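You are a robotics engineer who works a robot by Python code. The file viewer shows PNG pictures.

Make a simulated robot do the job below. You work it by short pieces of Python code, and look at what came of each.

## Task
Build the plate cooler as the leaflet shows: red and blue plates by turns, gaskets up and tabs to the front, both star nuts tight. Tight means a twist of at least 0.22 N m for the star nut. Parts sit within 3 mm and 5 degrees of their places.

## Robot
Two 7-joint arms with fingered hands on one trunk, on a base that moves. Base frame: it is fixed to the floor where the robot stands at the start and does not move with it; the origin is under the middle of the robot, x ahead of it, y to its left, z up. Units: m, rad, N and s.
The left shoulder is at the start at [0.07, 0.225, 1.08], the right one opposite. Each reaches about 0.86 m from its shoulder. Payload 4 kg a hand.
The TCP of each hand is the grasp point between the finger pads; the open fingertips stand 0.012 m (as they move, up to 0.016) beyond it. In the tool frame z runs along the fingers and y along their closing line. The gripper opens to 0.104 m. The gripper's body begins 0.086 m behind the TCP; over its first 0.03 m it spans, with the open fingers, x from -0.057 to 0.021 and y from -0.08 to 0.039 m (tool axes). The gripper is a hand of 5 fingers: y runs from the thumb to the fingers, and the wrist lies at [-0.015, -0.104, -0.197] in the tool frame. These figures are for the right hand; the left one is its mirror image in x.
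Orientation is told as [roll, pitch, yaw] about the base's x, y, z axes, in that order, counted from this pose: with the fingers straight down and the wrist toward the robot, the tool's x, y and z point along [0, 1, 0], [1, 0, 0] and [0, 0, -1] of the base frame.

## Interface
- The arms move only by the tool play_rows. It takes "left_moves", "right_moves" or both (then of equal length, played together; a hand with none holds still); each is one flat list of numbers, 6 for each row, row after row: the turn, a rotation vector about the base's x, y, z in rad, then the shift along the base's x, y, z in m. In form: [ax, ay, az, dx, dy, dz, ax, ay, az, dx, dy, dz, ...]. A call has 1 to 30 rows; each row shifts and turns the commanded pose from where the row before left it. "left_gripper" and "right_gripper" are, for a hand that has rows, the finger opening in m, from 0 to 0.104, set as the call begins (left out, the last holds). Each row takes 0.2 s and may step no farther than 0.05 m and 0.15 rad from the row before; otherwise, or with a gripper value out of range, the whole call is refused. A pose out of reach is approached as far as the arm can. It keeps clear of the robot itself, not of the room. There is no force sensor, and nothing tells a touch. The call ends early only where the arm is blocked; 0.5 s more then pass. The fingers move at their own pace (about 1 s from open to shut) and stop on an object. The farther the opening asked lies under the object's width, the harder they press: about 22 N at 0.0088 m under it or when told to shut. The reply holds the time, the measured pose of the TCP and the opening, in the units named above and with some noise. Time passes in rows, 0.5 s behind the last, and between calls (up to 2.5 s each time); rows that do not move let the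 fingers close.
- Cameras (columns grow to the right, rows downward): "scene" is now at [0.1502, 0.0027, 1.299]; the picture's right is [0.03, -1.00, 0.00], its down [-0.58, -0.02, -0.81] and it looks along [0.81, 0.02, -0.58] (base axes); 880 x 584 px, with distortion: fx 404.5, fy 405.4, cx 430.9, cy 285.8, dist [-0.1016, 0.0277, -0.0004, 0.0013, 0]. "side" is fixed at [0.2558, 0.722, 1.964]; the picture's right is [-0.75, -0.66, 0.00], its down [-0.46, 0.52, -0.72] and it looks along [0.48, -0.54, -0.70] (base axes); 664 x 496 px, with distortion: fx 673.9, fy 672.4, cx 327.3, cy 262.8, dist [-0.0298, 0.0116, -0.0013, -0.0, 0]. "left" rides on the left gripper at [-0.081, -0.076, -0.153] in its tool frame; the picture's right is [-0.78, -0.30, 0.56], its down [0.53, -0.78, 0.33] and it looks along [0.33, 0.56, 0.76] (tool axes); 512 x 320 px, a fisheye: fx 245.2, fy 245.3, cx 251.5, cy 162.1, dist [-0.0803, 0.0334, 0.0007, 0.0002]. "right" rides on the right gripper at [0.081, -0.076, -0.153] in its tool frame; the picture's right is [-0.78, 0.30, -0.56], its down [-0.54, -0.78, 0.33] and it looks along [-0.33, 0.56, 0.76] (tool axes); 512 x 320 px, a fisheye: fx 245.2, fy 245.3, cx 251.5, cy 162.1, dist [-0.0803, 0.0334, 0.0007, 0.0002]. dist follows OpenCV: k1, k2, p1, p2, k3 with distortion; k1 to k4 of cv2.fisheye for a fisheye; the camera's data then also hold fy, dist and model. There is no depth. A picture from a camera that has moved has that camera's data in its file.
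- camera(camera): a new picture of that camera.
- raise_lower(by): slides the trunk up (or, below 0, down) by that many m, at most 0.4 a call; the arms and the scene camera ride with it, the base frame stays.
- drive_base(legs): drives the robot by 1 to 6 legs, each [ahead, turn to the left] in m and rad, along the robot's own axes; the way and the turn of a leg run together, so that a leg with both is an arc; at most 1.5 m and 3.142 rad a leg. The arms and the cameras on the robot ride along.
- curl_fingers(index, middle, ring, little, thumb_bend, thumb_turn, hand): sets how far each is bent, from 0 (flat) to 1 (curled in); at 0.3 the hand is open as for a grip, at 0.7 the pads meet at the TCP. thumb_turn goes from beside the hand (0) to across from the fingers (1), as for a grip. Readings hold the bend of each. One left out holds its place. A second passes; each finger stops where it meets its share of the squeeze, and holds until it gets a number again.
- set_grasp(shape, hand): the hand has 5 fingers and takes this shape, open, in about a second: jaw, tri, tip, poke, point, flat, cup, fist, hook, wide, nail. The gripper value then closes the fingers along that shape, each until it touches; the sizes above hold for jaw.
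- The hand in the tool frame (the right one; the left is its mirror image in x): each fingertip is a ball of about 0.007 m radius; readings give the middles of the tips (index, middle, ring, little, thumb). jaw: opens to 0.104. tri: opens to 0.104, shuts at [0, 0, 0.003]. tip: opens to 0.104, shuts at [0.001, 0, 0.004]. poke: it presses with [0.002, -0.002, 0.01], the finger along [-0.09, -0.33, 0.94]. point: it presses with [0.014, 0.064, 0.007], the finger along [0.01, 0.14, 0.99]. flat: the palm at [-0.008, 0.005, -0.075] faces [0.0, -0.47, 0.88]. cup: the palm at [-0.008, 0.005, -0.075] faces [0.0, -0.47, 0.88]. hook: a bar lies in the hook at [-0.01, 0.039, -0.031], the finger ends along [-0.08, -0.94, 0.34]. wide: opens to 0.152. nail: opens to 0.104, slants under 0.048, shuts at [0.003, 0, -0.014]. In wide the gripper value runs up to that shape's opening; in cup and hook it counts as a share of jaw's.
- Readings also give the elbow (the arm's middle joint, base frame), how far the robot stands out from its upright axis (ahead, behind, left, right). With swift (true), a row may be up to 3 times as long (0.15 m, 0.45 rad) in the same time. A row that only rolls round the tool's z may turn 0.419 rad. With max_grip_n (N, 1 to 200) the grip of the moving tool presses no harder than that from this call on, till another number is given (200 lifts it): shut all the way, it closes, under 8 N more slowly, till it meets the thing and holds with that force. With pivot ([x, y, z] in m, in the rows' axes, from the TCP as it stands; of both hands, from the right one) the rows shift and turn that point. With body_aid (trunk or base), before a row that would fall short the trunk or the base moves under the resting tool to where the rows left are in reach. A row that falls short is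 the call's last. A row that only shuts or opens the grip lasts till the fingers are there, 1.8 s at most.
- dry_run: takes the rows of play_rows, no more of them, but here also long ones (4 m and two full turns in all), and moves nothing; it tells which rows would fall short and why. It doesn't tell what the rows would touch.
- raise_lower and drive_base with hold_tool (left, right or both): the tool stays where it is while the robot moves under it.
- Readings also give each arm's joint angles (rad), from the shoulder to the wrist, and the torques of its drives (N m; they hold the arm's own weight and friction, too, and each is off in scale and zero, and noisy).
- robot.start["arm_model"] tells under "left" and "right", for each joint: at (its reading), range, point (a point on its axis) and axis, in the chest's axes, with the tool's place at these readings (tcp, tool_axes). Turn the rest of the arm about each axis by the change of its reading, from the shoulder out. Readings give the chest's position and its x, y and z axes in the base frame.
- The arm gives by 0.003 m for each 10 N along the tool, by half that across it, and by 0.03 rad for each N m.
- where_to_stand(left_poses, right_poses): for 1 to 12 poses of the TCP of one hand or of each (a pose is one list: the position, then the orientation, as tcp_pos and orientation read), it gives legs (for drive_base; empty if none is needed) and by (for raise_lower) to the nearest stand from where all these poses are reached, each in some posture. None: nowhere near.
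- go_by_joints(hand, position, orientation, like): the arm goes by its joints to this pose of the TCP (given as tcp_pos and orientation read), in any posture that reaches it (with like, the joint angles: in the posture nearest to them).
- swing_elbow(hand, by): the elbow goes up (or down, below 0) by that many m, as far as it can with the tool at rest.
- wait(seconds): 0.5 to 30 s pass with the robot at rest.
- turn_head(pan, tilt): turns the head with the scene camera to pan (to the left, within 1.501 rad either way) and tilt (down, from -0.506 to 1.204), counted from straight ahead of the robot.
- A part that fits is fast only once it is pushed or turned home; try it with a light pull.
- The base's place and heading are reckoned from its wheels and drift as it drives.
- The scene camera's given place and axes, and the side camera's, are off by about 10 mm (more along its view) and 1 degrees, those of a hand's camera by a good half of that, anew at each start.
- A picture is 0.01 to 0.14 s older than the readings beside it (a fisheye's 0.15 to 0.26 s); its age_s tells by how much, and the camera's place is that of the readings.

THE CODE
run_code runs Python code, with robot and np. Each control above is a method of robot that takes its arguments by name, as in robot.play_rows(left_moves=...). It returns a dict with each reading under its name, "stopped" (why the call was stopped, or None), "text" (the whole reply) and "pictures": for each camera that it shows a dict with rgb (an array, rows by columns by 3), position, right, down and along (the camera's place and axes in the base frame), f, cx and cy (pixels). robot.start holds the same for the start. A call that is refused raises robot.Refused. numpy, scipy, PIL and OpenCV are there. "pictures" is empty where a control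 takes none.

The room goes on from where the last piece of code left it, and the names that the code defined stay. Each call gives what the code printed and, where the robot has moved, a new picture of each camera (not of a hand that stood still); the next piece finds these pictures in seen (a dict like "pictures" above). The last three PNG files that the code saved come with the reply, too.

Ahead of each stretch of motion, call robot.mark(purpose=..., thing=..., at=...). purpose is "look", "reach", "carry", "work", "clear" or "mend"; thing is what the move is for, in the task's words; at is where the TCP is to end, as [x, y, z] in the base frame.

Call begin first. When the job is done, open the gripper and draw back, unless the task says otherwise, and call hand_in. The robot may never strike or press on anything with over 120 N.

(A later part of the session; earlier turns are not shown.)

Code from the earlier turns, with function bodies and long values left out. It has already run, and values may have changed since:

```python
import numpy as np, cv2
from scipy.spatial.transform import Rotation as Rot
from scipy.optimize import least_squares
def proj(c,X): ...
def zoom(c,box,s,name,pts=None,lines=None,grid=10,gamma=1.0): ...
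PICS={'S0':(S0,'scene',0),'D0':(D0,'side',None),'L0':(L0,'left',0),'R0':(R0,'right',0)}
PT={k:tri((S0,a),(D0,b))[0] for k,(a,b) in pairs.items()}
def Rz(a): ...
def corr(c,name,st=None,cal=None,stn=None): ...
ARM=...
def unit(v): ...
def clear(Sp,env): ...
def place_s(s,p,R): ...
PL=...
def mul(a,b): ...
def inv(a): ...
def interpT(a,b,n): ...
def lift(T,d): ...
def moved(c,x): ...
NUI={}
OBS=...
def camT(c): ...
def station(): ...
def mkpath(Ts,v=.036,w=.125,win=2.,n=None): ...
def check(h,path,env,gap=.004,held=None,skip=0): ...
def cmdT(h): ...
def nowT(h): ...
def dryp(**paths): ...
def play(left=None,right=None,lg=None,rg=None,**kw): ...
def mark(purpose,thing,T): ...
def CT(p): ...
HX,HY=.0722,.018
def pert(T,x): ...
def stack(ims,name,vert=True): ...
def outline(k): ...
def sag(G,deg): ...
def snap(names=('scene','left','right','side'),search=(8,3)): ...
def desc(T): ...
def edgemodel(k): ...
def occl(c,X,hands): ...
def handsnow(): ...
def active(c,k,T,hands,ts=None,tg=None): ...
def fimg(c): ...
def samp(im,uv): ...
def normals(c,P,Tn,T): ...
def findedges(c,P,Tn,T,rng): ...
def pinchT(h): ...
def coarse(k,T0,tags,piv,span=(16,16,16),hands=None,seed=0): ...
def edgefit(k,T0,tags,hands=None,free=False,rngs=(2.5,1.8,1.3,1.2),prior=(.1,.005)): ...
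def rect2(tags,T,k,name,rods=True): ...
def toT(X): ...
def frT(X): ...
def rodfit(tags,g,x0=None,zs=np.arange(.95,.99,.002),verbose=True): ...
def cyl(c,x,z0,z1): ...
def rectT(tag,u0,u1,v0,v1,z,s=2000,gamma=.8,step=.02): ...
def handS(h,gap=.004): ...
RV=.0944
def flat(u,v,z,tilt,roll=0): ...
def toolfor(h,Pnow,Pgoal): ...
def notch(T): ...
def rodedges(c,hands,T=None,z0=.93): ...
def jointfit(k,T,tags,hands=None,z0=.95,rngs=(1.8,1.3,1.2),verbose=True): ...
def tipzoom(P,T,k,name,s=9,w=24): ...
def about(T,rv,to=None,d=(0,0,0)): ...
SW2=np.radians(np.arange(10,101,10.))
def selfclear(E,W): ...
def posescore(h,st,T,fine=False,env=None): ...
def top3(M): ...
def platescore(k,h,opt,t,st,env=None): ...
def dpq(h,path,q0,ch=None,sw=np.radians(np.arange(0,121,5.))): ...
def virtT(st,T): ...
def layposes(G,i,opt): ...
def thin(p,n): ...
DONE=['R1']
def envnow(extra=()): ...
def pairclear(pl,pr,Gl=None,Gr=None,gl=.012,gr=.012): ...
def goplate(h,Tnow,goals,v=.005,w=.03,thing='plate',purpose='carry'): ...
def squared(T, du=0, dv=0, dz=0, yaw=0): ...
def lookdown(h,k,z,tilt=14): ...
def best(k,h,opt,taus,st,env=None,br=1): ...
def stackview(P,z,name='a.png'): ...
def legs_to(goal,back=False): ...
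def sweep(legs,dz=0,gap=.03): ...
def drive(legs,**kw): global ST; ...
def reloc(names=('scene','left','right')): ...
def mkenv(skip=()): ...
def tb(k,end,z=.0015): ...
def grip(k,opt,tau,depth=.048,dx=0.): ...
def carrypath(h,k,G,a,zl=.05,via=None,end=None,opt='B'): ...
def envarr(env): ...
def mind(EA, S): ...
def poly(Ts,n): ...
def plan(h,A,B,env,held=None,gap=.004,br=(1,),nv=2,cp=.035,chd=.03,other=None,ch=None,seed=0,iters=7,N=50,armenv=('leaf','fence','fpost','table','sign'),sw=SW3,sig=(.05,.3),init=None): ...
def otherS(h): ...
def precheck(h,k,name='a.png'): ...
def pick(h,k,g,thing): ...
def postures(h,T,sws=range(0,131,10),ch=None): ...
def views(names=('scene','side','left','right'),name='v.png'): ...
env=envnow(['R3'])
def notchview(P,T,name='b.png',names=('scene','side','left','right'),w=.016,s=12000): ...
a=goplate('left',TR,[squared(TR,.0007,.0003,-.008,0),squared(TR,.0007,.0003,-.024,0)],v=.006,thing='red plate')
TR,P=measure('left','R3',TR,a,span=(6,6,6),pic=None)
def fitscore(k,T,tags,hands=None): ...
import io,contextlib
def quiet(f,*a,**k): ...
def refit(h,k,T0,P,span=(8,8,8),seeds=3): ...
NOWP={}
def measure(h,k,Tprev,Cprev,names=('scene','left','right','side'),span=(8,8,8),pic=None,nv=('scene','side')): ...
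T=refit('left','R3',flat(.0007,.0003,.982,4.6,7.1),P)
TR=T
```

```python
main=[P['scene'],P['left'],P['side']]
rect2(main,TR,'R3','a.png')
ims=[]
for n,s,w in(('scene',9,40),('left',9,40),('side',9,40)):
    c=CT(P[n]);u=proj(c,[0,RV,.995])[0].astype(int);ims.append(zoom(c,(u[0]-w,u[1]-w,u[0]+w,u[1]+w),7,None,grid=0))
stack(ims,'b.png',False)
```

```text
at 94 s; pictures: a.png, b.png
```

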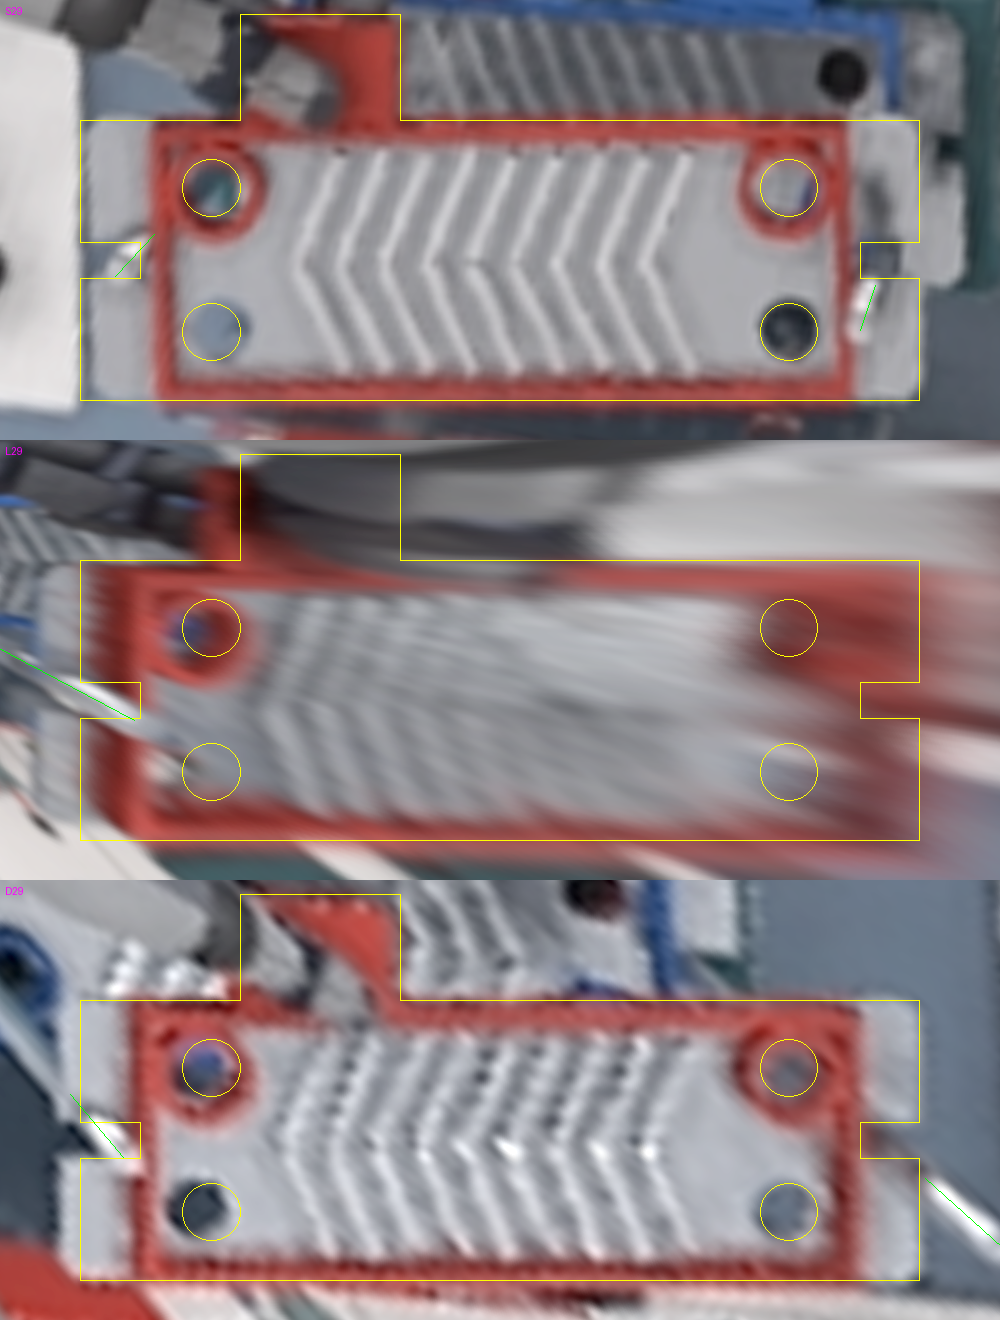

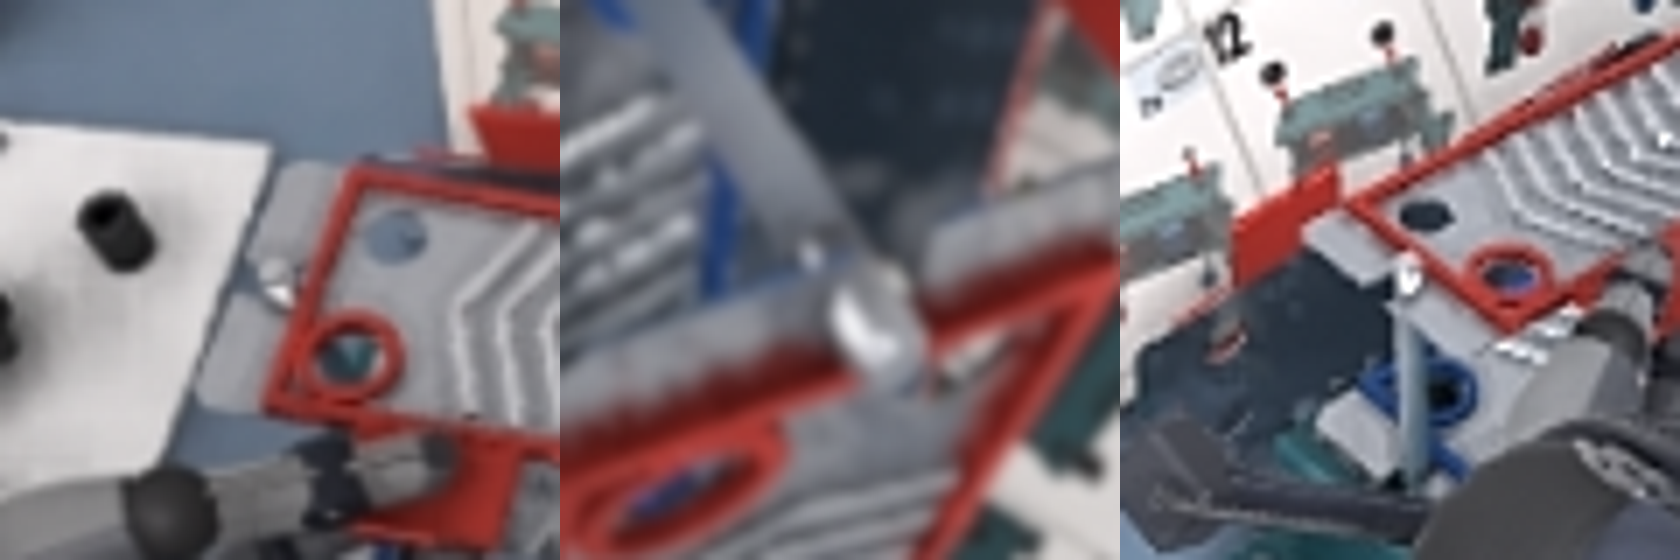

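```python
src=r'''
GD=dict(xo=.088,xi=.083,yo=.0345,yi=.0295,ro=.0125,ts=.0012,tg=.004)
def gmodel(k,d):
    s=.045 if k[0]=='R' else -.045;ry=HY if k[0]=='R' else -HY;E=[]
    for x in np.arange(-.08,.0801,.004):
        for g in(1,-1):
            if not(g>0 and abs(x-s)<.024): E.append((x,g*d['yo'],0,g))
            if not(g*ry>0 and abs(x)>.056): E.append((x,g*d['yi'],0,-g))
    for y in np.arange(-.028,.0281,.002):
        for g in(1,-1):
            if abs(y)>.007: E.append((g*d['xo'],y,g,0))
            if y*np.sign(ry)<.003 and abs(y)<.025: E.append((g*d['xi'],y,-g,0))
    for g in(1,-1):
        for a in np.radians(np.arange(150,291,10.)):
            n=np.array([g*np.cos(a),np.sign(ry)*np.sin(a)]);E.append((g*HX+d['ro']*n[0],ry+d['ro']*n[1],*n))
    return np.array(E)
def gpts(c,k,T,d):
    E=gmodel(k,d);cp=T[1].T@(c['position']-T[0]);f=((cp[:2]-E[:,:2])*E[:,2:]).sum(1)>0
    return np.c_[E[:,:2],np.where(f,d['ts'],d['tg'])],np.c_[E[:,2:],np.zeros(len(E))]
def cimg(c,k):
    key='_c'+k[0]
    if key not in c:
        a=c['rgb'].astype(np.float32);c[key]=(a[...,0]-(a[...,1]+a[...,2])/2) if k[0]=='R' else (a[...,2]-a[...,0]*.7-a[...,1]*.3)
    return c[key]
def gedges(t,k,T,hands,rng,d=None):
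    d=GD if d is None else d;c=CT(t);cp=T[1].T@(c['position']-T[0])
    if cp[2]/np.linalg.norm(cp)<.15: return None
    P,N=gpts(c,k,T,d);X=P@T[1].T+T[0];uv=proj(c,X);H,W=c['rgb'].shape[:2]
    tt=unit(proj(c,X+1e-4*np.c_[-N[:,1],N[:,0],N[:,2]]@T[1].T)-uv);n=np.c_[-tt[:,1],tt[:,0]];o=proj(c,X+1e-3*N@T[1].T)-uv;sg=(o*n).sum(1);n*=np.sign(sg)[:,None]
    ok=~occl(c,X,hands)&(uv[:,0]>5)&(uv[:,1]>5)&(uv[:,0]<W-6)&(uv[:,1]<H-6)&(abs(sg)>.25)
    ds=np.arange(-rng,rng+.01,.1);im=cimg(PICS[t][0],k)
    pr=lambda o:np.mean([samp(im,uv[:,None]+(ds[None,:,None]+o)*n[:,None]+a*tt[:,None])[...,0] for a in(-.7,0,.7)],0)
    g=pr(-.6)-pr(.6);pk=(g[:,1:-1]>g[:,2:])&(g[:,1:-1]>=g[:,:-2]);sc=np.where(pk,g[:,1:-1]*np.exp(-(ds[1:-1]/rng)**2),0);j=sc.argmax(1)+1;st=np.where(sc.max(1)>0,g[np.arange(len(g)),j],0)
    w=np.clip((st-4)/16,0,1);return np.where(ok)[0],(uv+ds[j][:,None]*n)[ok],n[ok],w[ok]
def edgefit2(k,T,tags,hands=None,rngs=(3.5,2.5,1.6,1.3),prior=(.1,.006)):
    hands=handsnow() if hands is None else hands
    for rng in rngs:
        D=[]
        for t in tags:
            c=CT(t);c['_f']=fimg(PICS[t][0]);e=gedges(t,k,T,hands,rng)
            if e is not None and len(e[0]): D.append((c,gpts(c,k,T,GD)[0][e[0]],e[1],e[2],e[3]))
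            if rng<2 or e is None:
                P,Tn,zs=active(c,k,T,hands)
                if e is not None: P,Tn=P[zs==1],Tn[zs==1];P[:,2]=GD['ts']
                if len(P)>4: q,n,st=findedges(c,P,Tn,T,min(rng,2.));D.append((c,P,q,n,np.clip((st-5)/20,0,1)))
        def rs(x): p,R=pert(T,x);return [((proj(c,P@R.T+p)-q)*n).sum(1) for c,P,q,n,w in D]
        f=lambda x:np.concatenate([r*d[4]/.3 for r,d in zip(rs(x),D)]+[x[:3]/prior[0],x[3:]/prior[1]])
        s=least_squares(f,np.zeros(6),loss='cauchy',f_scale=1.5 if rng<2 else 4,x_scale=.002);r=np.concatenate(rs(s.x));T=pert(T,s.x)
    w=np.concatenate([d[4] for d in D]);return T,float(np.mean(w*np.exp(-(r/.5)**2)))
'''
open('lib8.py','w').write(src);exec(src)
hs=handsnow()
for T0 in (TR,flat(.0007,.0003,.982,4.6,7.1)):
    T,s=edgefit2('R3',T0,main);print(desc(T),s);notch(T)
rect2(main,T,'R3','a.png')
print(HX,HY)
```

```text
(array([-0.0005,  0.0008,  0.9852]), array([7.8, 2.3, 0.2])) 0.6393575828899043
  rod 1 in plate: along 94.5 across -0.6, plate above tip -6.5
  rod -1 in plate: along 96.1 across -0.5, plate above tip -32.3
(array([-0.0004,  0.0007,  0.985 ]), array([7.6, 2.3, 0. ])) 0.6362168749215035
  rod 1 in plate: along 94.6 across -0.2, plate above tip -7.0
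  rod -1 in plate: along 95.9 across -0.6, plate above tip -32.2
0.0722 0.018
at 94 s; pictures: a.png
```

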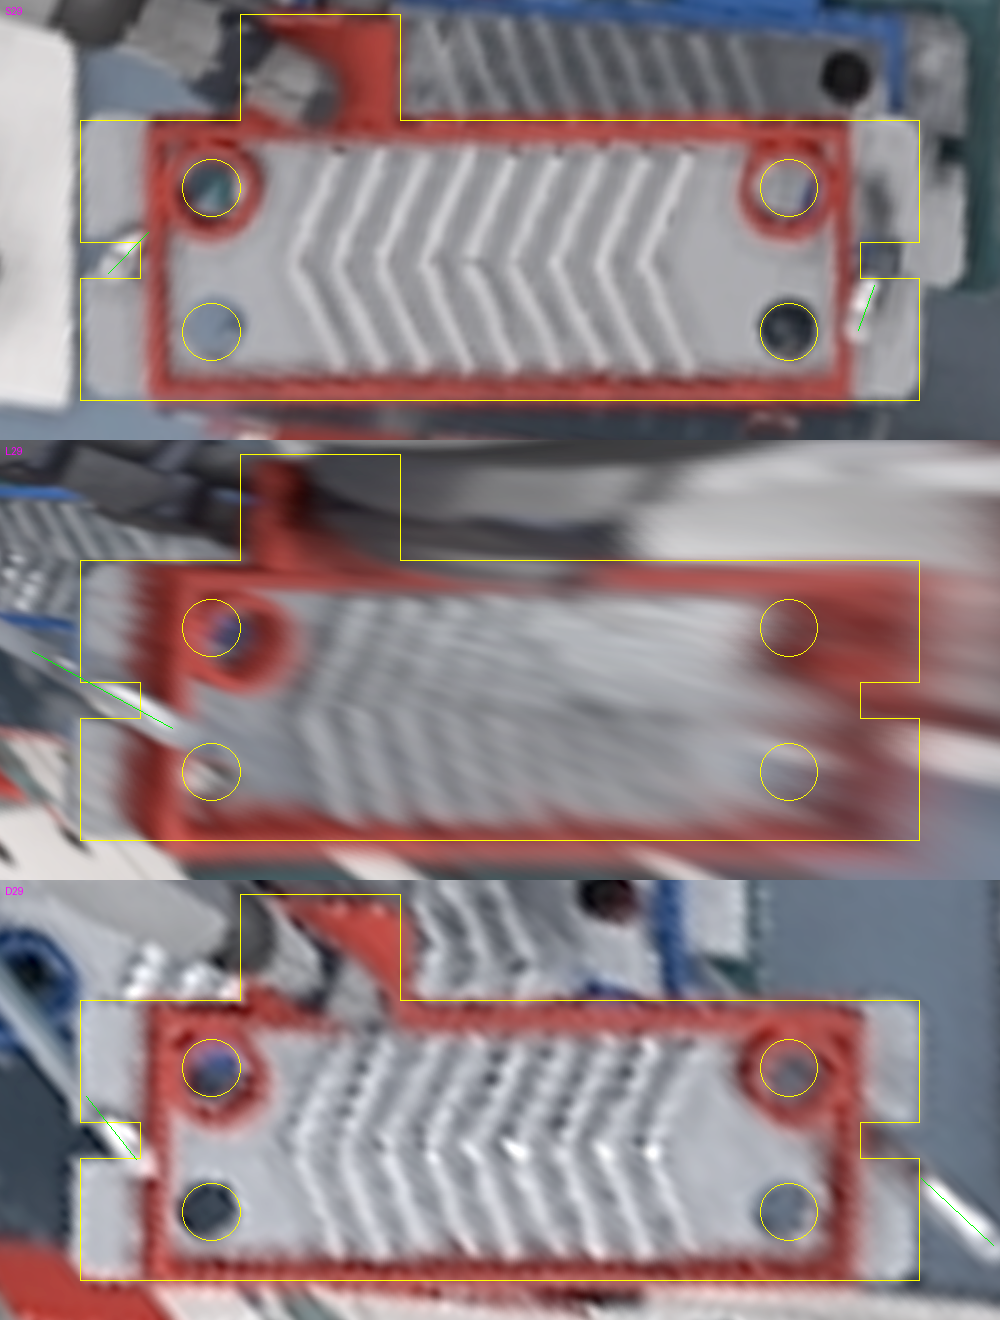

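```python
TR=T
sets={26:flat(-.0013,.0019,1.0422,4.5,7.7),27:flat(0,0,1.014,3.8,6.7),28:flat(0.0004,0,1.0082,4.6,7.1),29:T}
H={n:[hs[0]+[0,0,t[0][2]-T[0][2],0] if list(ARM)[0]=='left' else hs[0],hs[1]] for n,t in sets.items()}
print(list(ARM))
keys=list(GD)
for it in range(3):
    for n in sets: sets[n],s=edgefit2('R3',sets[n],['S%d'%n,'L%d'%n,'D%d'%n],H[n])
    D=[]
    for n,Tn_ in sets.items():
        for t in('S%d'%n,'L%d'%n,'D%d'%n):
            c=CT(t);c['_f']=fimg(PICS[t][0]);e=gedges(t,'R3',Tn_,H[n],1.3);P_,Tg,zs=active(c,'R3',Tn_,H[n]);P_,Tg=P_[zs==1],Tg[zs==1];P_[:,2]=GD['ts'];q,nn,st=findedges(c,P_,Tg,Tn_,1.3)
            D.append((n,t,c,e,(P_,Tg,q,nn,np.clip((st-5)/20,0,1))))
    x0=np.array([GD[k] for k in keys])
    def f(x,split=False):
        d=dict(zip(keys,x[:7]));r=[(x[:7]-x0)/.002,x[7:9]/.002];sp=[]
        for n,t,c,e,s in D:
            i=list(sets).index(n);Tt=pert(sets[n],x[9+6*i:15+6*i]);Pg=gpts(c,'R3',sets[n],d)[0][e[0]];a=((proj(c,Pg@Tt[1].T+Tt[0])-e[1])*e[2]).sum(1)
            Ps=s[0].copy();Ps[:,2]=d['ts'];end=abs(Ps[:,0])>.1049;Ps[end,0]+=np.sign(Ps[end,0])*x[7];nt=abs(Ps[:,1])<.005;Ps[nt,1]+=np.sign(Ps[nt,1])*x[8]
            b=((proj(c,Ps@Tt[1].T+Tt[0])-s[2])*s[3]).sum(1);r+=[a*e[3]/.3,b*s[4]/.3];sp.append((t,np.median(abs(a)).round(2),np.median(abs(b)).round(2)))
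        return sp if split else np.concatenate(r)
    s=least_squares(f,np.r_[x0,np.zeros(2+24)],loss='cauchy',f_scale=1.5,x_scale=.002);GD.update(zip(keys,s.x[:7]));print({k:round(v*1e3,2) for k,v in GD.items()},s.x[7:9]*1e3)
print([(a,float(b),float(c)) for a,b,c in f(s.x,True)])
for n in sets: sets[n],sc=edgefit2('R3',sets[n],['S%d'%n,'L%d'%n,'D%d'%n],H[n]);print(n,desc(sets[n]),sc);notch(sets[n])
```

```text
['left', 'right']
{'xo': np.float64(88.0), 'xi': np.float64(83.75), 'yo': np.float64(34.71), 'yi': np.float64(30.32), 'ro': np.float64(12.36), 'ts': np.float64(0.95), 'tg': np.float64(4.25)} [ 0.1595 -0.3012]
{'xo': np.float64(87.94), 'xi': np.float64(83.88), 'yo': np.float64(34.84), 'yi': np.float64(30.61), 'ro': np.float64(12.34), 'ts': np.float64(0.87), 'tg': np.float64(4.33)} [-0.0477 -0.265 ]
{'xo': np.float64(87.94), 'xi': np.float64(83.89), 'yo': np.float64(34.84), 'yi': np.float64(30.66), 'ro': np.float64(12.35), 'ts': np.float64(0.85), 'tg': np.float64(4.35)} [-0.036  -0.3199]
[('S26', 0.11, 0.26), ('L26', 0.4, 0.21), ('D26', 0.2, 0.2), ('S27', 0.11, 0.29), ('L27', 0.28, 0.48), ('D27', 0.1, 0.22), ('S28', 0.11, 0.21), ('L28', 0.29, 0.43), ('D28', 0.1, 0.15), ('S29', 0.3, 0.34), ('L29', 0.45, 0.33), ('D29', 0.13, 0.15)]
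26 (array([-0.0019,  0.0025,  1.0423]), array([ 7.4,  4.6, -0.7])) 0.7377200420187959
  rod 1 in plate: along 92.7 across -0.3, plate above tip 49.7
  rod -1 in plate: along 97.7 across -3.5, plate above tip 25.0
27 (array([-0.0005,  0.0006,  1.0142]), array([ 6.3,  3.8, -0.4])) 0.7500140340697605
  rod 1 in plate: along 94.4 across 0.5, plate above tip 20.1
  rod -1 in plate: along 95.5 across -1.5, plate above tip -0.8
28 (array([-0.0003,  0.0004,  1.0085]), array([6.8, 4.1, 0.2])) 0.7654495347571368
  rod 1 in plate: along 94.6 across -0.3, plate above tip 15.2
  rod -1 in plate: along 95.5 across -0.3, plate above tip -7.3
29 (array([-0.0002,  0.0007,  0.9848]), array([7.5, 3.4, 0. ])) 0.6443451165805938
  rod 1 in plate: along 94.5 across 0.1, plate above tip -7.3
  rod -1 in plate: along 95.9 across -0.5, plate above tip -32.2
at 94 s; pictures: none, as the robot has not moved
```

```python
src=r'''
def plate_edges(t,k,T,hands,rng):
    c=CT(t);c['_f']=fimg(PICS[t][0]);cp=T[1].T@(c['position']-T[0]);D=[]
    if abs(cp[2])/np.linalg.norm(cp)<.06: return None
    e=gedges(t,k,T,hands,rng)
    if e is not None and len(e[0]): D.append((gpts(c,k,T,GD)[0][e[0]],e[1],e[2],e[3]))
    P,Tn,zs=active(c,k,T,hands)
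    if e is not None: P,Tn=P[zs==1],Tn[zs==1];P[:,2]=GD['ts']
    if len(P)>4: q,n,st=findedges(c,P,Tn,T,rng);D.append((P,q,n,np.clip((st-5)/20,0,1)))
    return [np.concatenate(a) for a in zip(*D)] if D else None
def jointfit2(k,T,tags,hands=None,z0=.95,rngs=(1.8,1.3),verbose=False):
    hands=handsnow() if hands is None else hands
    for t in tags: NUI.setdefault(t,np.zeros(6))
    for rng in rngs:
        D=[]
        for t in tags:
            c=CT(t);c['_f']=fimg(PICS[t][0]);cc,name,s=PICS[t];base=corr(cc,name,s);ob=[o for o in OBS if o[0]==t]
            D.append((t,base,np.array([PT[o[1]] for o in ob]),np.array([o[2] for o in ob]),plate_edges(t,k,T,hands,rng),rodedges(c,hands,T,z0)))
        def f(x,split=False):
            r=[x[:3]/.1,x[3:6]/.005];sp=[];p,R=pert(T,x[:6])
            for i,(t,base,X,uv,e,ro) in enumerate(D):
                y=x[6+6*i:12+6*i];cw=moved(base,y);c=camT(cw);r+=[y[:3]/(.001 if t[0]=='D' else .004),y[3:]/(.001 if t[0]=='D' else .002)]
                a=(proj(cw,X)-uv).ravel() if len(X) else np.zeros(0);b=((proj(c,e[0]@R.T+p)-e[1])*e[2]).sum(1)*e[3] if e else np.zeros(0);d=((proj(c,ro[0])-ro[1])*ro[2]).sum(1)*ro[3] if ro else np.zeros(0)
                r+=[a/.2,b/.4,d/.3];sp.append((t,)+tuple('%d:%.2f'%(len(z),np.median(abs(z)) if len(z) else 0) for z in(a,b,d)))
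            return sp if split else np.concatenate(r)
        s=least_squares(f,np.concatenate([np.zeros(6)]+[NUI[t] for t in tags]),loss='cauchy',f_scale=1.5,x_scale=.002,max_nfev=30)
        sp=f(s.x,True);T=pert(T,s.x[:6])
        for i,t in enumerate(tags): NUI[t]=s.x[6+6*i:12+6*i]
    if verbose: print('joint',sp)
    return T
def refit(h,k,T0,P,span=(8,8,8),seeds=2):
    tags=list(P.values());main=[t for t in tags if t[0] in 'SD'+h[0].upper()];c=[]
    for S in [T0]+[coarse(k,T0,main,pinchT(h),span=span,seed=s) for s in range(seeds)]:
        T,s=edgefit2(k,S,main);c.append((s,T))
    c.sort(key=lambda x:-x[0]);print('scores',[(round(s,2),round(float(T[0][2]),4)) for s,T in c])
    return jointfit2(k,c[0][1],tags,verbose=True)
'''
open('lib8.py','a').write(src);exec(src)
for n in sets:
    T=jointfit2('R3',sets[n],['S%d'%n,'L%d'%n,'R%d'%n,'D%d'%n],H[n],verbose=True);print(desc(T));notch(T)
TR=T
for z,tl,ro in((.935,16,5),(.93,14,4),(.93,12,0),(.928,15,3),(.926,15,0)):
    t=toolfor('left',TR,flat(0,0.0004,z,tl,ro));print(z,tl,ro,clear(place_s(handS('left',.002),*t),{k:b for k,b in env.items() if not k.startswith('rod')}),clear(place_s(handS('left',.012),*t),{k:b for k,b in env.items() if not k.startswith('rod')}))
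print({k:(b[0]-b[2],b[0]+b[2]) for k,b in env.items() if k in('stand','stack','tabR','tabB') or 'port' in k or 'noz' in k},list(env))
```

```text
joint [('S26', '102:0.05', '309:0.11', '0:0.00'), ('L26', '78:0.04', '230:0.21', '16:0.04'), ('R26', '82:0.05', '76:0.29', '15:0.16'), ('D26', '0:0.00', '285:0.10', '20:0.13')]
(array([-0.0017,  0.0024,  1.0423]), array([ 7.4,  4.7, -0.6]))
  rod 1 in plate: along 92.8 across -0.2, plate above tip 49.7
  rod -1 in plate: along 97.6 across -3.3, plate above tip 25.1
joint [('S27', '102:0.06', '309:0.11', '0:0.00'), ('L27', '82:0.06', '232:0.21', '12:0.08'), ('R27', '82:0.06', '103:0.43', '14:0.39'), ('D27', '0:0.00', '285:0.09', '19:0.19')]
(array([-0.0006,  0.0006,  1.0146]), array([ 6.3,  3.9, -0.5]))
  rod 1 in plate: along 94.4 across 0.6, plate above tip 20.4
  rod -1 in plate: along 95.6 across -1.7, plate above tip -0.5
joint [('S28', '102:0.06', '309:0.11', '0:0.00'), ('L28', '84:0.05', '232:0.23', '12:0.15'), ('R28', '82:0.06', '121:0.40', '15:0.44'), ('D28', '0:0.00', '285:0.10', '18:0.21')]
(array([-0.0004,  0.0006,  1.0087]), array([6.8, 4.2, 0.2]))
  rod 1 in plate: along 94.4 across -0.3, plate above tip 15.3
  rod -1 in plate: along 95.7 across -0.5, plate above tip -7.1
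joint [('S29', '102:0.07', '309:0.12', '9:0.12'), ('L29', '84:0.06', '228:0.16', '14:0.43'), ('R29', '80:0.06', '134:0.33', '5:0.28'), ('D29', '0:0.00', '285:0.11', '18:0.25')]
(array([0.0001, 0.0012, 0.9842]), array([7.4, 3.3, 0.1]))
  rod 1 in plate: along 94.0 across 0.2, plate above tip -8.1
  rod -1 in plate: along 96.4 across -0.1, plate above tip -32.8
0.935 16 5 (np.float64(0.008822215393104913), 'tabR') (np.float64(0.0046612366947976856), 'tabR')
0.93 14 4 (np.float64(0.001099625787499012), 'tabR') (np.float64(-0.003088950821228611), 'tabR')
0.93 12 0 (np.float64(-0.004650609391948382), 'tabR') (np.float64(-0.008849227789405325), 'tabR')
0.928 15 3 (np.float64(-0.0010577819194786866), 'tabR') (np.float64(-0.005231973066342368), 'tabR')
0.926 15 0 (np.float64(-0.006087069633753042), 'tabR') (np.float64(-0.010249945165772925), 'tabR')
{'stand': (array([-0.04 , -0.115,  0.85 ]), array([0.04 , 0.115, 0.911])), 'nozL': (array([-0.068,  0.062,  0.855]), array([-0.04 ,  0.083,  0.88 ])), 'nozR': (array([-0.068, -0.083,  0.855]), array([-0.04 , -0.062,  0.88 ])), 'stack': (array([-0.035, -0.105,  0.9  ]), array([0.035, 0.105, 0.917])), 'tabR': (array([-0.0615,  0.025 ,  0.911 ]), array([-0.035,  0.065,  0.917])), 'tabB': (array([-0.0615, -0.065 ,  0.911 ]), array([-0.035, -0.025,  0.917]))} ['table', 'wall', 'fence', 'sign', 'postR', 'postL', 'leaf', 'stand', 'rodL', 'rodR', 'nozL', 'nozR', 'tray', 'rack', 'pp', 'nbr', 'R2', 'R2t', 'B2', 'B2t', 'R4', 'R4t', 'R5', 'R5t', 'R6', 'R6t', 'B3', 'B3t', 'B4', 'B4t', 'B5', 'B5t', 'B6', 'B6t', 'fpost', 'stack', 'tabR', 'tabB']
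at 94 s; pictures: none, as the robot has not moved
```

```python
a=goplate('left',TR,[flat(-.0002,.0008,.965,8,6),flat(-.0002,.0008,.936,15,5)],v=.011,w=.05,thing='red plate')
TR,P=measure('left','R3',TR,a,span=(10,10,6),pic='a.png',nv=None)
```

```text
6 rows (np.float64(0.0081), 'tabR', 6) every row is in reach
left at [-0.0481  0.0479  0.9546] err mm [-0.9 -0.8 -0.1] rot [0.004 0.003 0.002] gap 0.0 q [-0.607, 1.042, -0.115, 1.892, -1.417, 0.531, -1.063] elb [-0.4   0.3   1.25] t 95.3
scores [(0.7, 0.9378), (0.7, 0.9378), (0.7, 0.9378)]
joint [('S30', '104:0.08', '307:0.12', '32:0.13'), ('L30', '70:0.06', '224:0.11', '31:0.31'), ('R30', '82:0.06', '116:0.30', '12:0.31'), ('D30', '0:0.00', '278:0.10', '28:0.14')]
plate (array([-0.0007,  0.0008,  0.9373]), array([ 4.6, 15. ,  0.8])) moved in hand [ 0.5  1.3 -1.1] [-0.4 -0.   0.2]
  rod 1 in plate: along 93.9 across -1.1, plate above tip -59.9
  rod -1 in plate: along 95.5 across -0.4, plate above tip -75.0
at 95 s; pictures: scene, left, side, a.png
```

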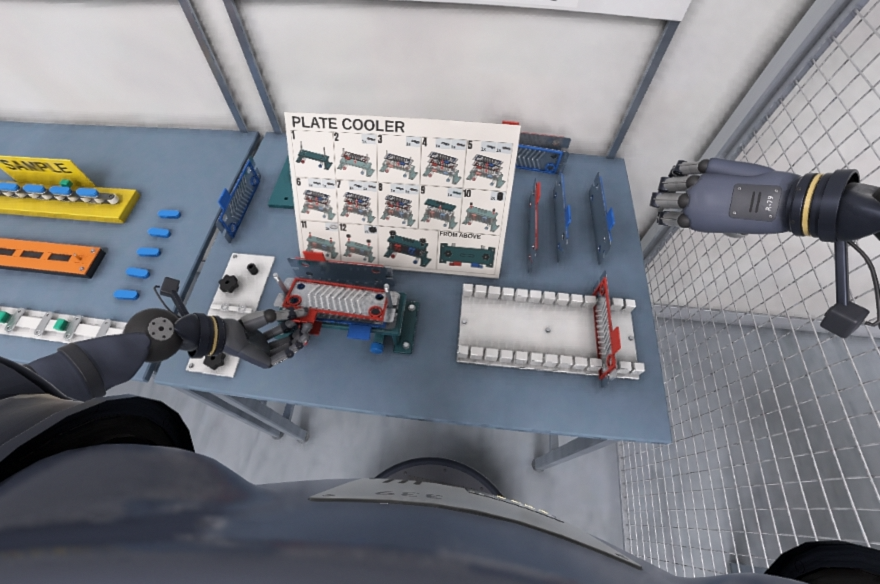

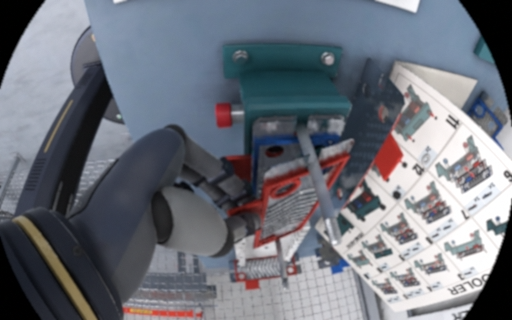

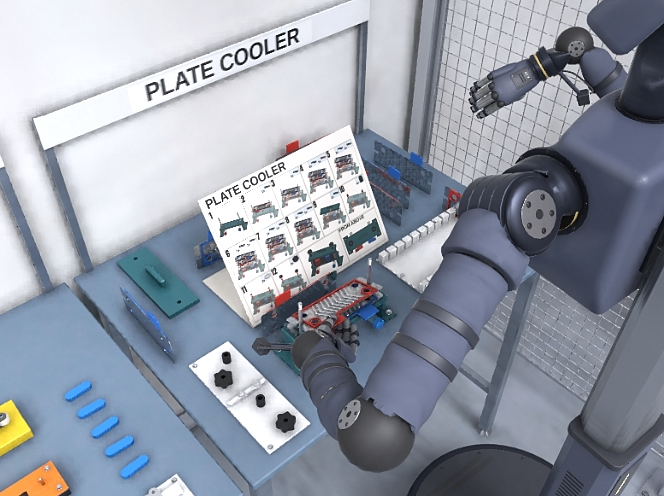

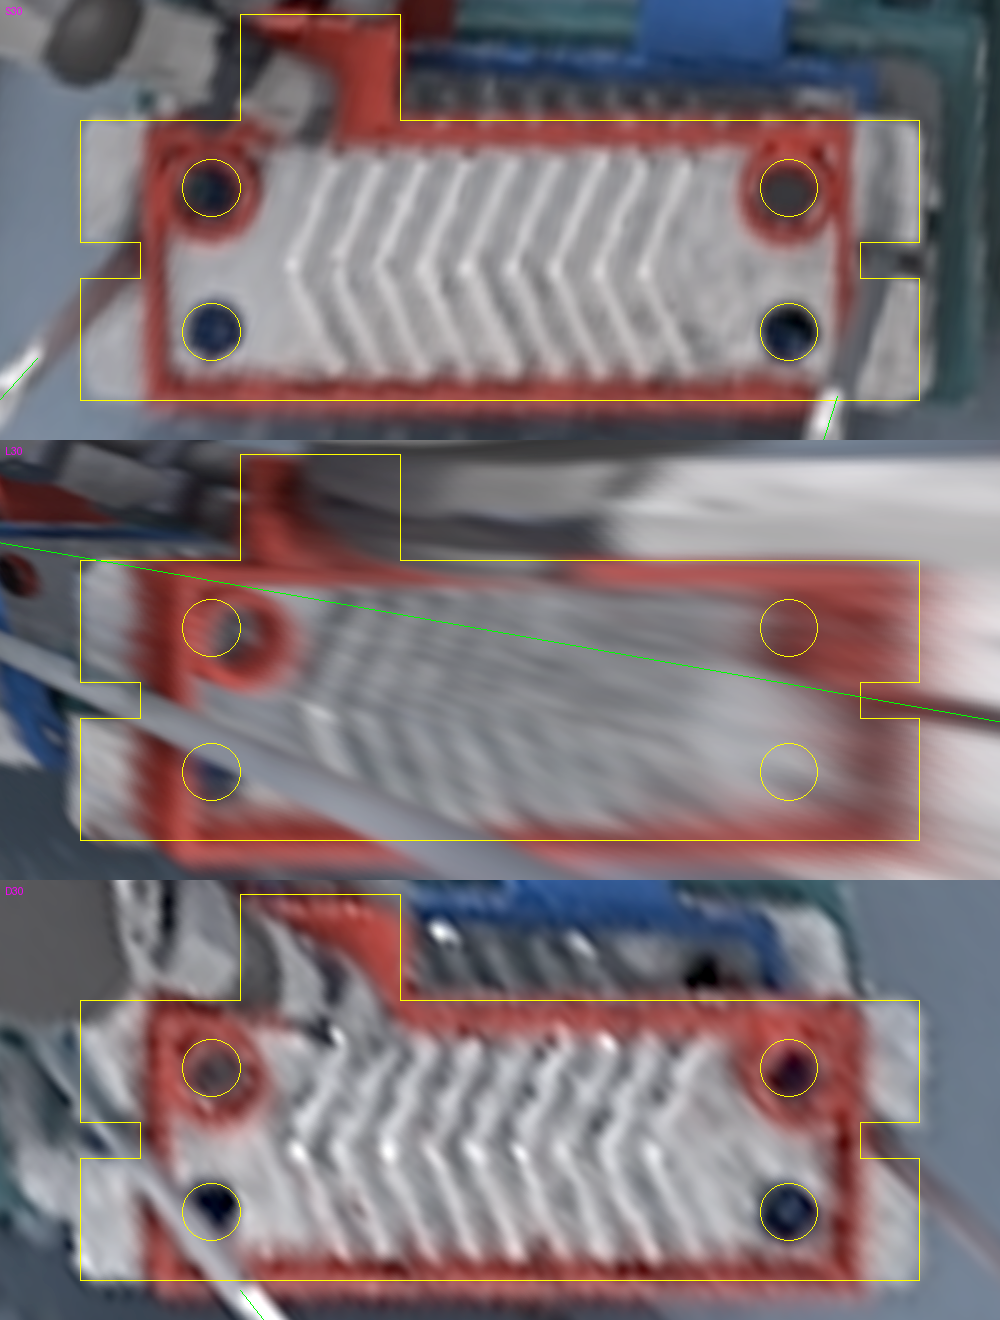

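```python
def swing(G,deg):
    c=G[0]+G[1]@np.array([0,0,.003]);R=Rz(np.radians(deg));return mul((c-R@c,R),G)
st=station();env=envnow(['R3']);EA={k:env[k] for k in('leaf','fence','fpost','table','sign')}
for k,h,ts in(('B4','right',(-15,-25,-35,-45)),('R4','left',(15,25,35,45))):
    for t in ts:
        G=grip(k,'B',np.radians(t),.046);g=mul(PL[k],G);Ge=sag(grip(k,'B',np.radians(t+np.sign(t)*15),.046),3);sg=1 if k[0]=='R' else -1
        ms=[posescore(h,st,x,env=EA) for x in(g,lift(g,[0,0,.1]),mul(flat(0,0,1.06,4,7*sg),Ge),mul(flat(0,0,.94,15,5*sg),Ge))]
        print(k,t,[(m.max(1).round(2).tolist(),np.degrees(SW2[m.argmax(1)]).round().tolist()) for m in ms],clear(place_s(handS(h,.026),*g),{a:b for a,b in env.items() if not a.startswith(k)}))
print(mul(inv(TR),cmdT('left')))
```

```text
B4 -15 [([-1.0, -1.0], [10.0, 10.0]), ([0.37, 0.37], [10.0, 10.0]), ([0.08, 0.33], [100.0, 60.0]), ([0.09, 0.37], [100.0, 60.0])] (np.float64(0.02360229175631632), 'R6t')
B4 -25 [([0.26, 0.26], [10.0, 10.0]), ([0.72, 0.72], [40.0, 40.0]), ([0.06, 0.42], [100.0, 60.0]), ([0.06, 0.46], [100.0, 60.0])] (np.float64(0.025374650206476036), 'R6')
B4 -35 [([0.5, 0.5], [10.0, 10.0]), ([1.01, 1.01], [80.0, 80.0]), ([0.09, 0.51], [100.0, 70.0]), ([0.09, 0.53], [100.0, 60.0])] (np.float64(0.02446479337381633), 'R6')
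B4 -45 [([0.66, 0.66], [30.0, 30.0]), ([1.08, 1.05], [80.0, 70.0]), ([0.17, 0.55], [90.0, 80.0]), ([0.25, 0.57], [80.0, 80.0])] (np.float64(0.02359192979639288), 'R6')
R4 15 [([0.2, 0.25], [50.0, 70.0]), ([0.17, 0.29], [40.0, 80.0]), ([0.05, 0.05], [10.0, 10.0]), ([0.35, 0.35], [10.0, 10.0])] (np.float64(0.048481159903095934), 'rack')
R4 25 [([0.16, 0.26], [100.0, 70.0]), ([0.25, 0.28], [100.0, 80.0]), ([0.13, 0.13], [10.0, 10.0]), ([0.42, 0.42], [10.0, 10.0])] (np.float64(0.047557982642519266), 'rack')
R4 35 [([-0.1, 0.26], [100.0, 70.0]), ([0.09, 0.27], [100.0, 70.0]), ([0.21, 0.21], [10.0, 10.0]), ([0.51, 0.51], [20.0, 20.0])] (np.float64(0.04673938933760486), 'rack')
R4 45 [([0.1, 0.25], [20.0, 60.0]), ([0.02, 0.27], [10.0, 70.0]), ([0.31, 0.31], [20.0, 20.0]), ([0.62, 0.62], [40.0, 40.0])] (np.float64(0.04605025253169421), 'rack')
(array([0.0492, 0.0482, 0.001 ]), array([[-0.5913, -0.0694, -0.8035],
       [ 0.8063, -0.0735, -0.587 ],
       [-0.0183, -0.9949,  0.0994]]))
at 95 s; pictures: none, as the robot has not moved
```

```python
def relpath(h,sg,away,low=.003):
    a=cmdT(h);b=lift(a,[0,0,-low]);c=lift(b,[-.028,0,0])
    return [a,interpT(a,b,3)[1],b,b]+mkpath([b,c,lift(c,away)],v=[.011,.03],win=1.5)[1:]
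def pre(g,d=.045): return lift(g,-g[1][:,2]*d)
def pad(p,n,front=0): p=[p[0]]*front+list(p);return p+[p[-1]]*(n-len(p))
G=grip('B4','B',np.radians(-38),.046);g=mul(PL['B4'],G)
pl=relpath('left',1,[-.025,.045,.045]);pr=mkpath([cmdT('right'),pre(g,.09),pre(g)],v=[.036,.025]);n=max(len(pl),len(pr));pl=pad(pl,n);pr=pad(pr,n)
print(n,check('left',pl,env,.012),check('right',pr,env,.026),dryp(left=pl,right=pr))
Ge=sag(grip('B4','B',np.radians(-53),.046),3);hv=mul(flat(0,0,1.065,4,-5),Ge);e2=envnow(['R3','B4'])
Ts=plan('right',lift(g,[0,0,.06]),hv,e2,held=sag(G,3),other=place_s(handS('left',.012),*pl[-1]))
pc=mkpath([g]+Ts,v=[.017]+[.036]*3)
print(len(pc),check('right',pc,e2,.004,sag(G,3),skip=3),check('right',pc,e2,.004,Ge,skip=3))
print(dryp(right=thin(pr,5)+thin(pc,22)+[mul(flat(0,0,z,t,-6),Ge) for z,t in((1.0,4),(.94,15))]))
```

```text
12 ((np.float64(0.0018), 'tabR', 5), (9, None, 0)) ((np.float64(0.0188), 'B4t', 11), (9, None, 0)) every row is in reach
plan rows 20 hand 0.058 plate 0.044 other 0.065 joint 0.29
27 ((np.float64(0.0571), 'R6t', 4), (np.float64(0.0391), 'table', 4)) ((np.float64(0.0571), 'R6t', 4), (np.float64(0.0036), 'table', 4))
every row is in reach
at 95 s; pictures: scene, side
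```

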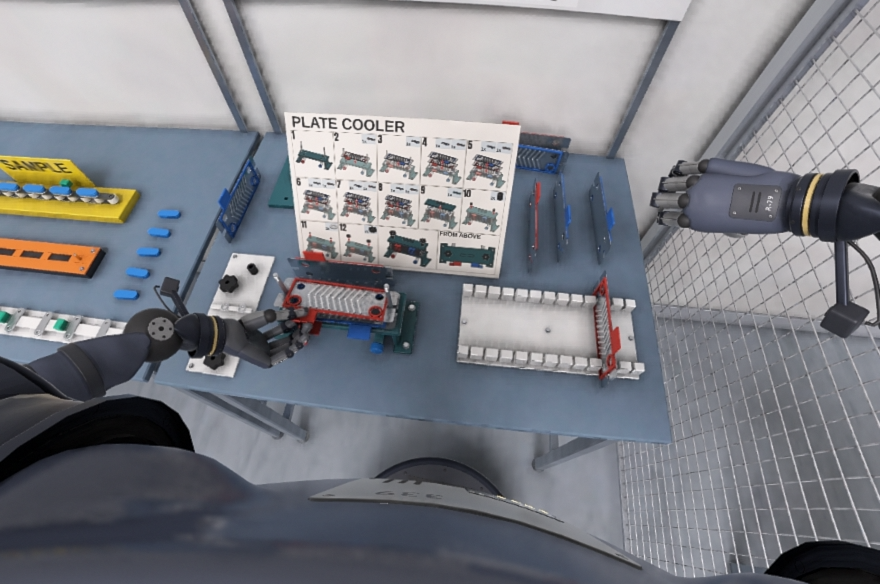

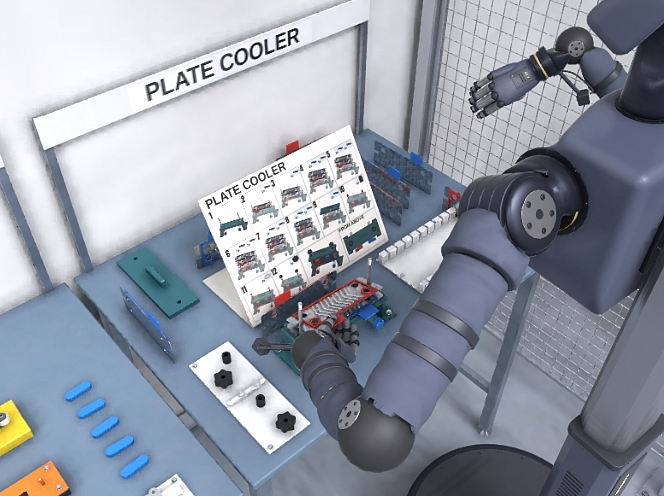

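```python
pl=relpath('left',1,[-.025,.045,.045])
mark('clear','red plate',pl[-1]);play(left=pl,lg=.012)
pr=mkpath([cmdT('right'),pre(g,.09),pre(g)],v=[.036,.025])
mark('reach','blue plate',g);play(right=pr,rg=.026)
DONE.append('R3');STACK=.9205;env=envnow()
P=precheck('right','B4')
P=quiet(snap,('scene','side','left'));T,s=edgefit2('R3',flat(0,0,.917,0),list(P.values()));print(desc(T),s);notch(T);stackview(P,.92,'b.png')
```

```text
left at [-0.1017  0.0935  0.9985] err mm [-1.5 -0.2  1.8] rot [ 0.004 -0.     0.001] gap 0.0124 q [-1.061, 0.974, 0.361, 2.016, -1.271, 0.651, -1.239] elb [-0.47  0.3   1.29] t 97.8
right at [ 0.2107 -0.416   0.964 ] err mm [ 1.5  0.2 -1.8] rot [-0.001  0.008  0.001] gap 0.0238 q [0.552, 0.335, -0.398, 1.176, 1.166, -1.005, -1.869] elb [-0.21 -0.55  1.14] t 100.4
R31 37 [ 0.001   0.0002 -0.0009 -0.0016 -0.002  -0.0009]
S31 49 [-0.0005 -0.0011 -0.0013  0.0001 -0.0007 -0.0004]
(array([-0.0009,  0.    ,  0.9187]), array([ 0.3, -0.8,  0.5])) 0.7193329465986331
  rod 1 in plate: along 94.4 across -1.7, plate above tip -85.2
  rod -1 in plate: along 94.4 across -0.1, plate above tip -86.3
at 100 s; pictures: scene, right, left, side, a.png, b.png
```

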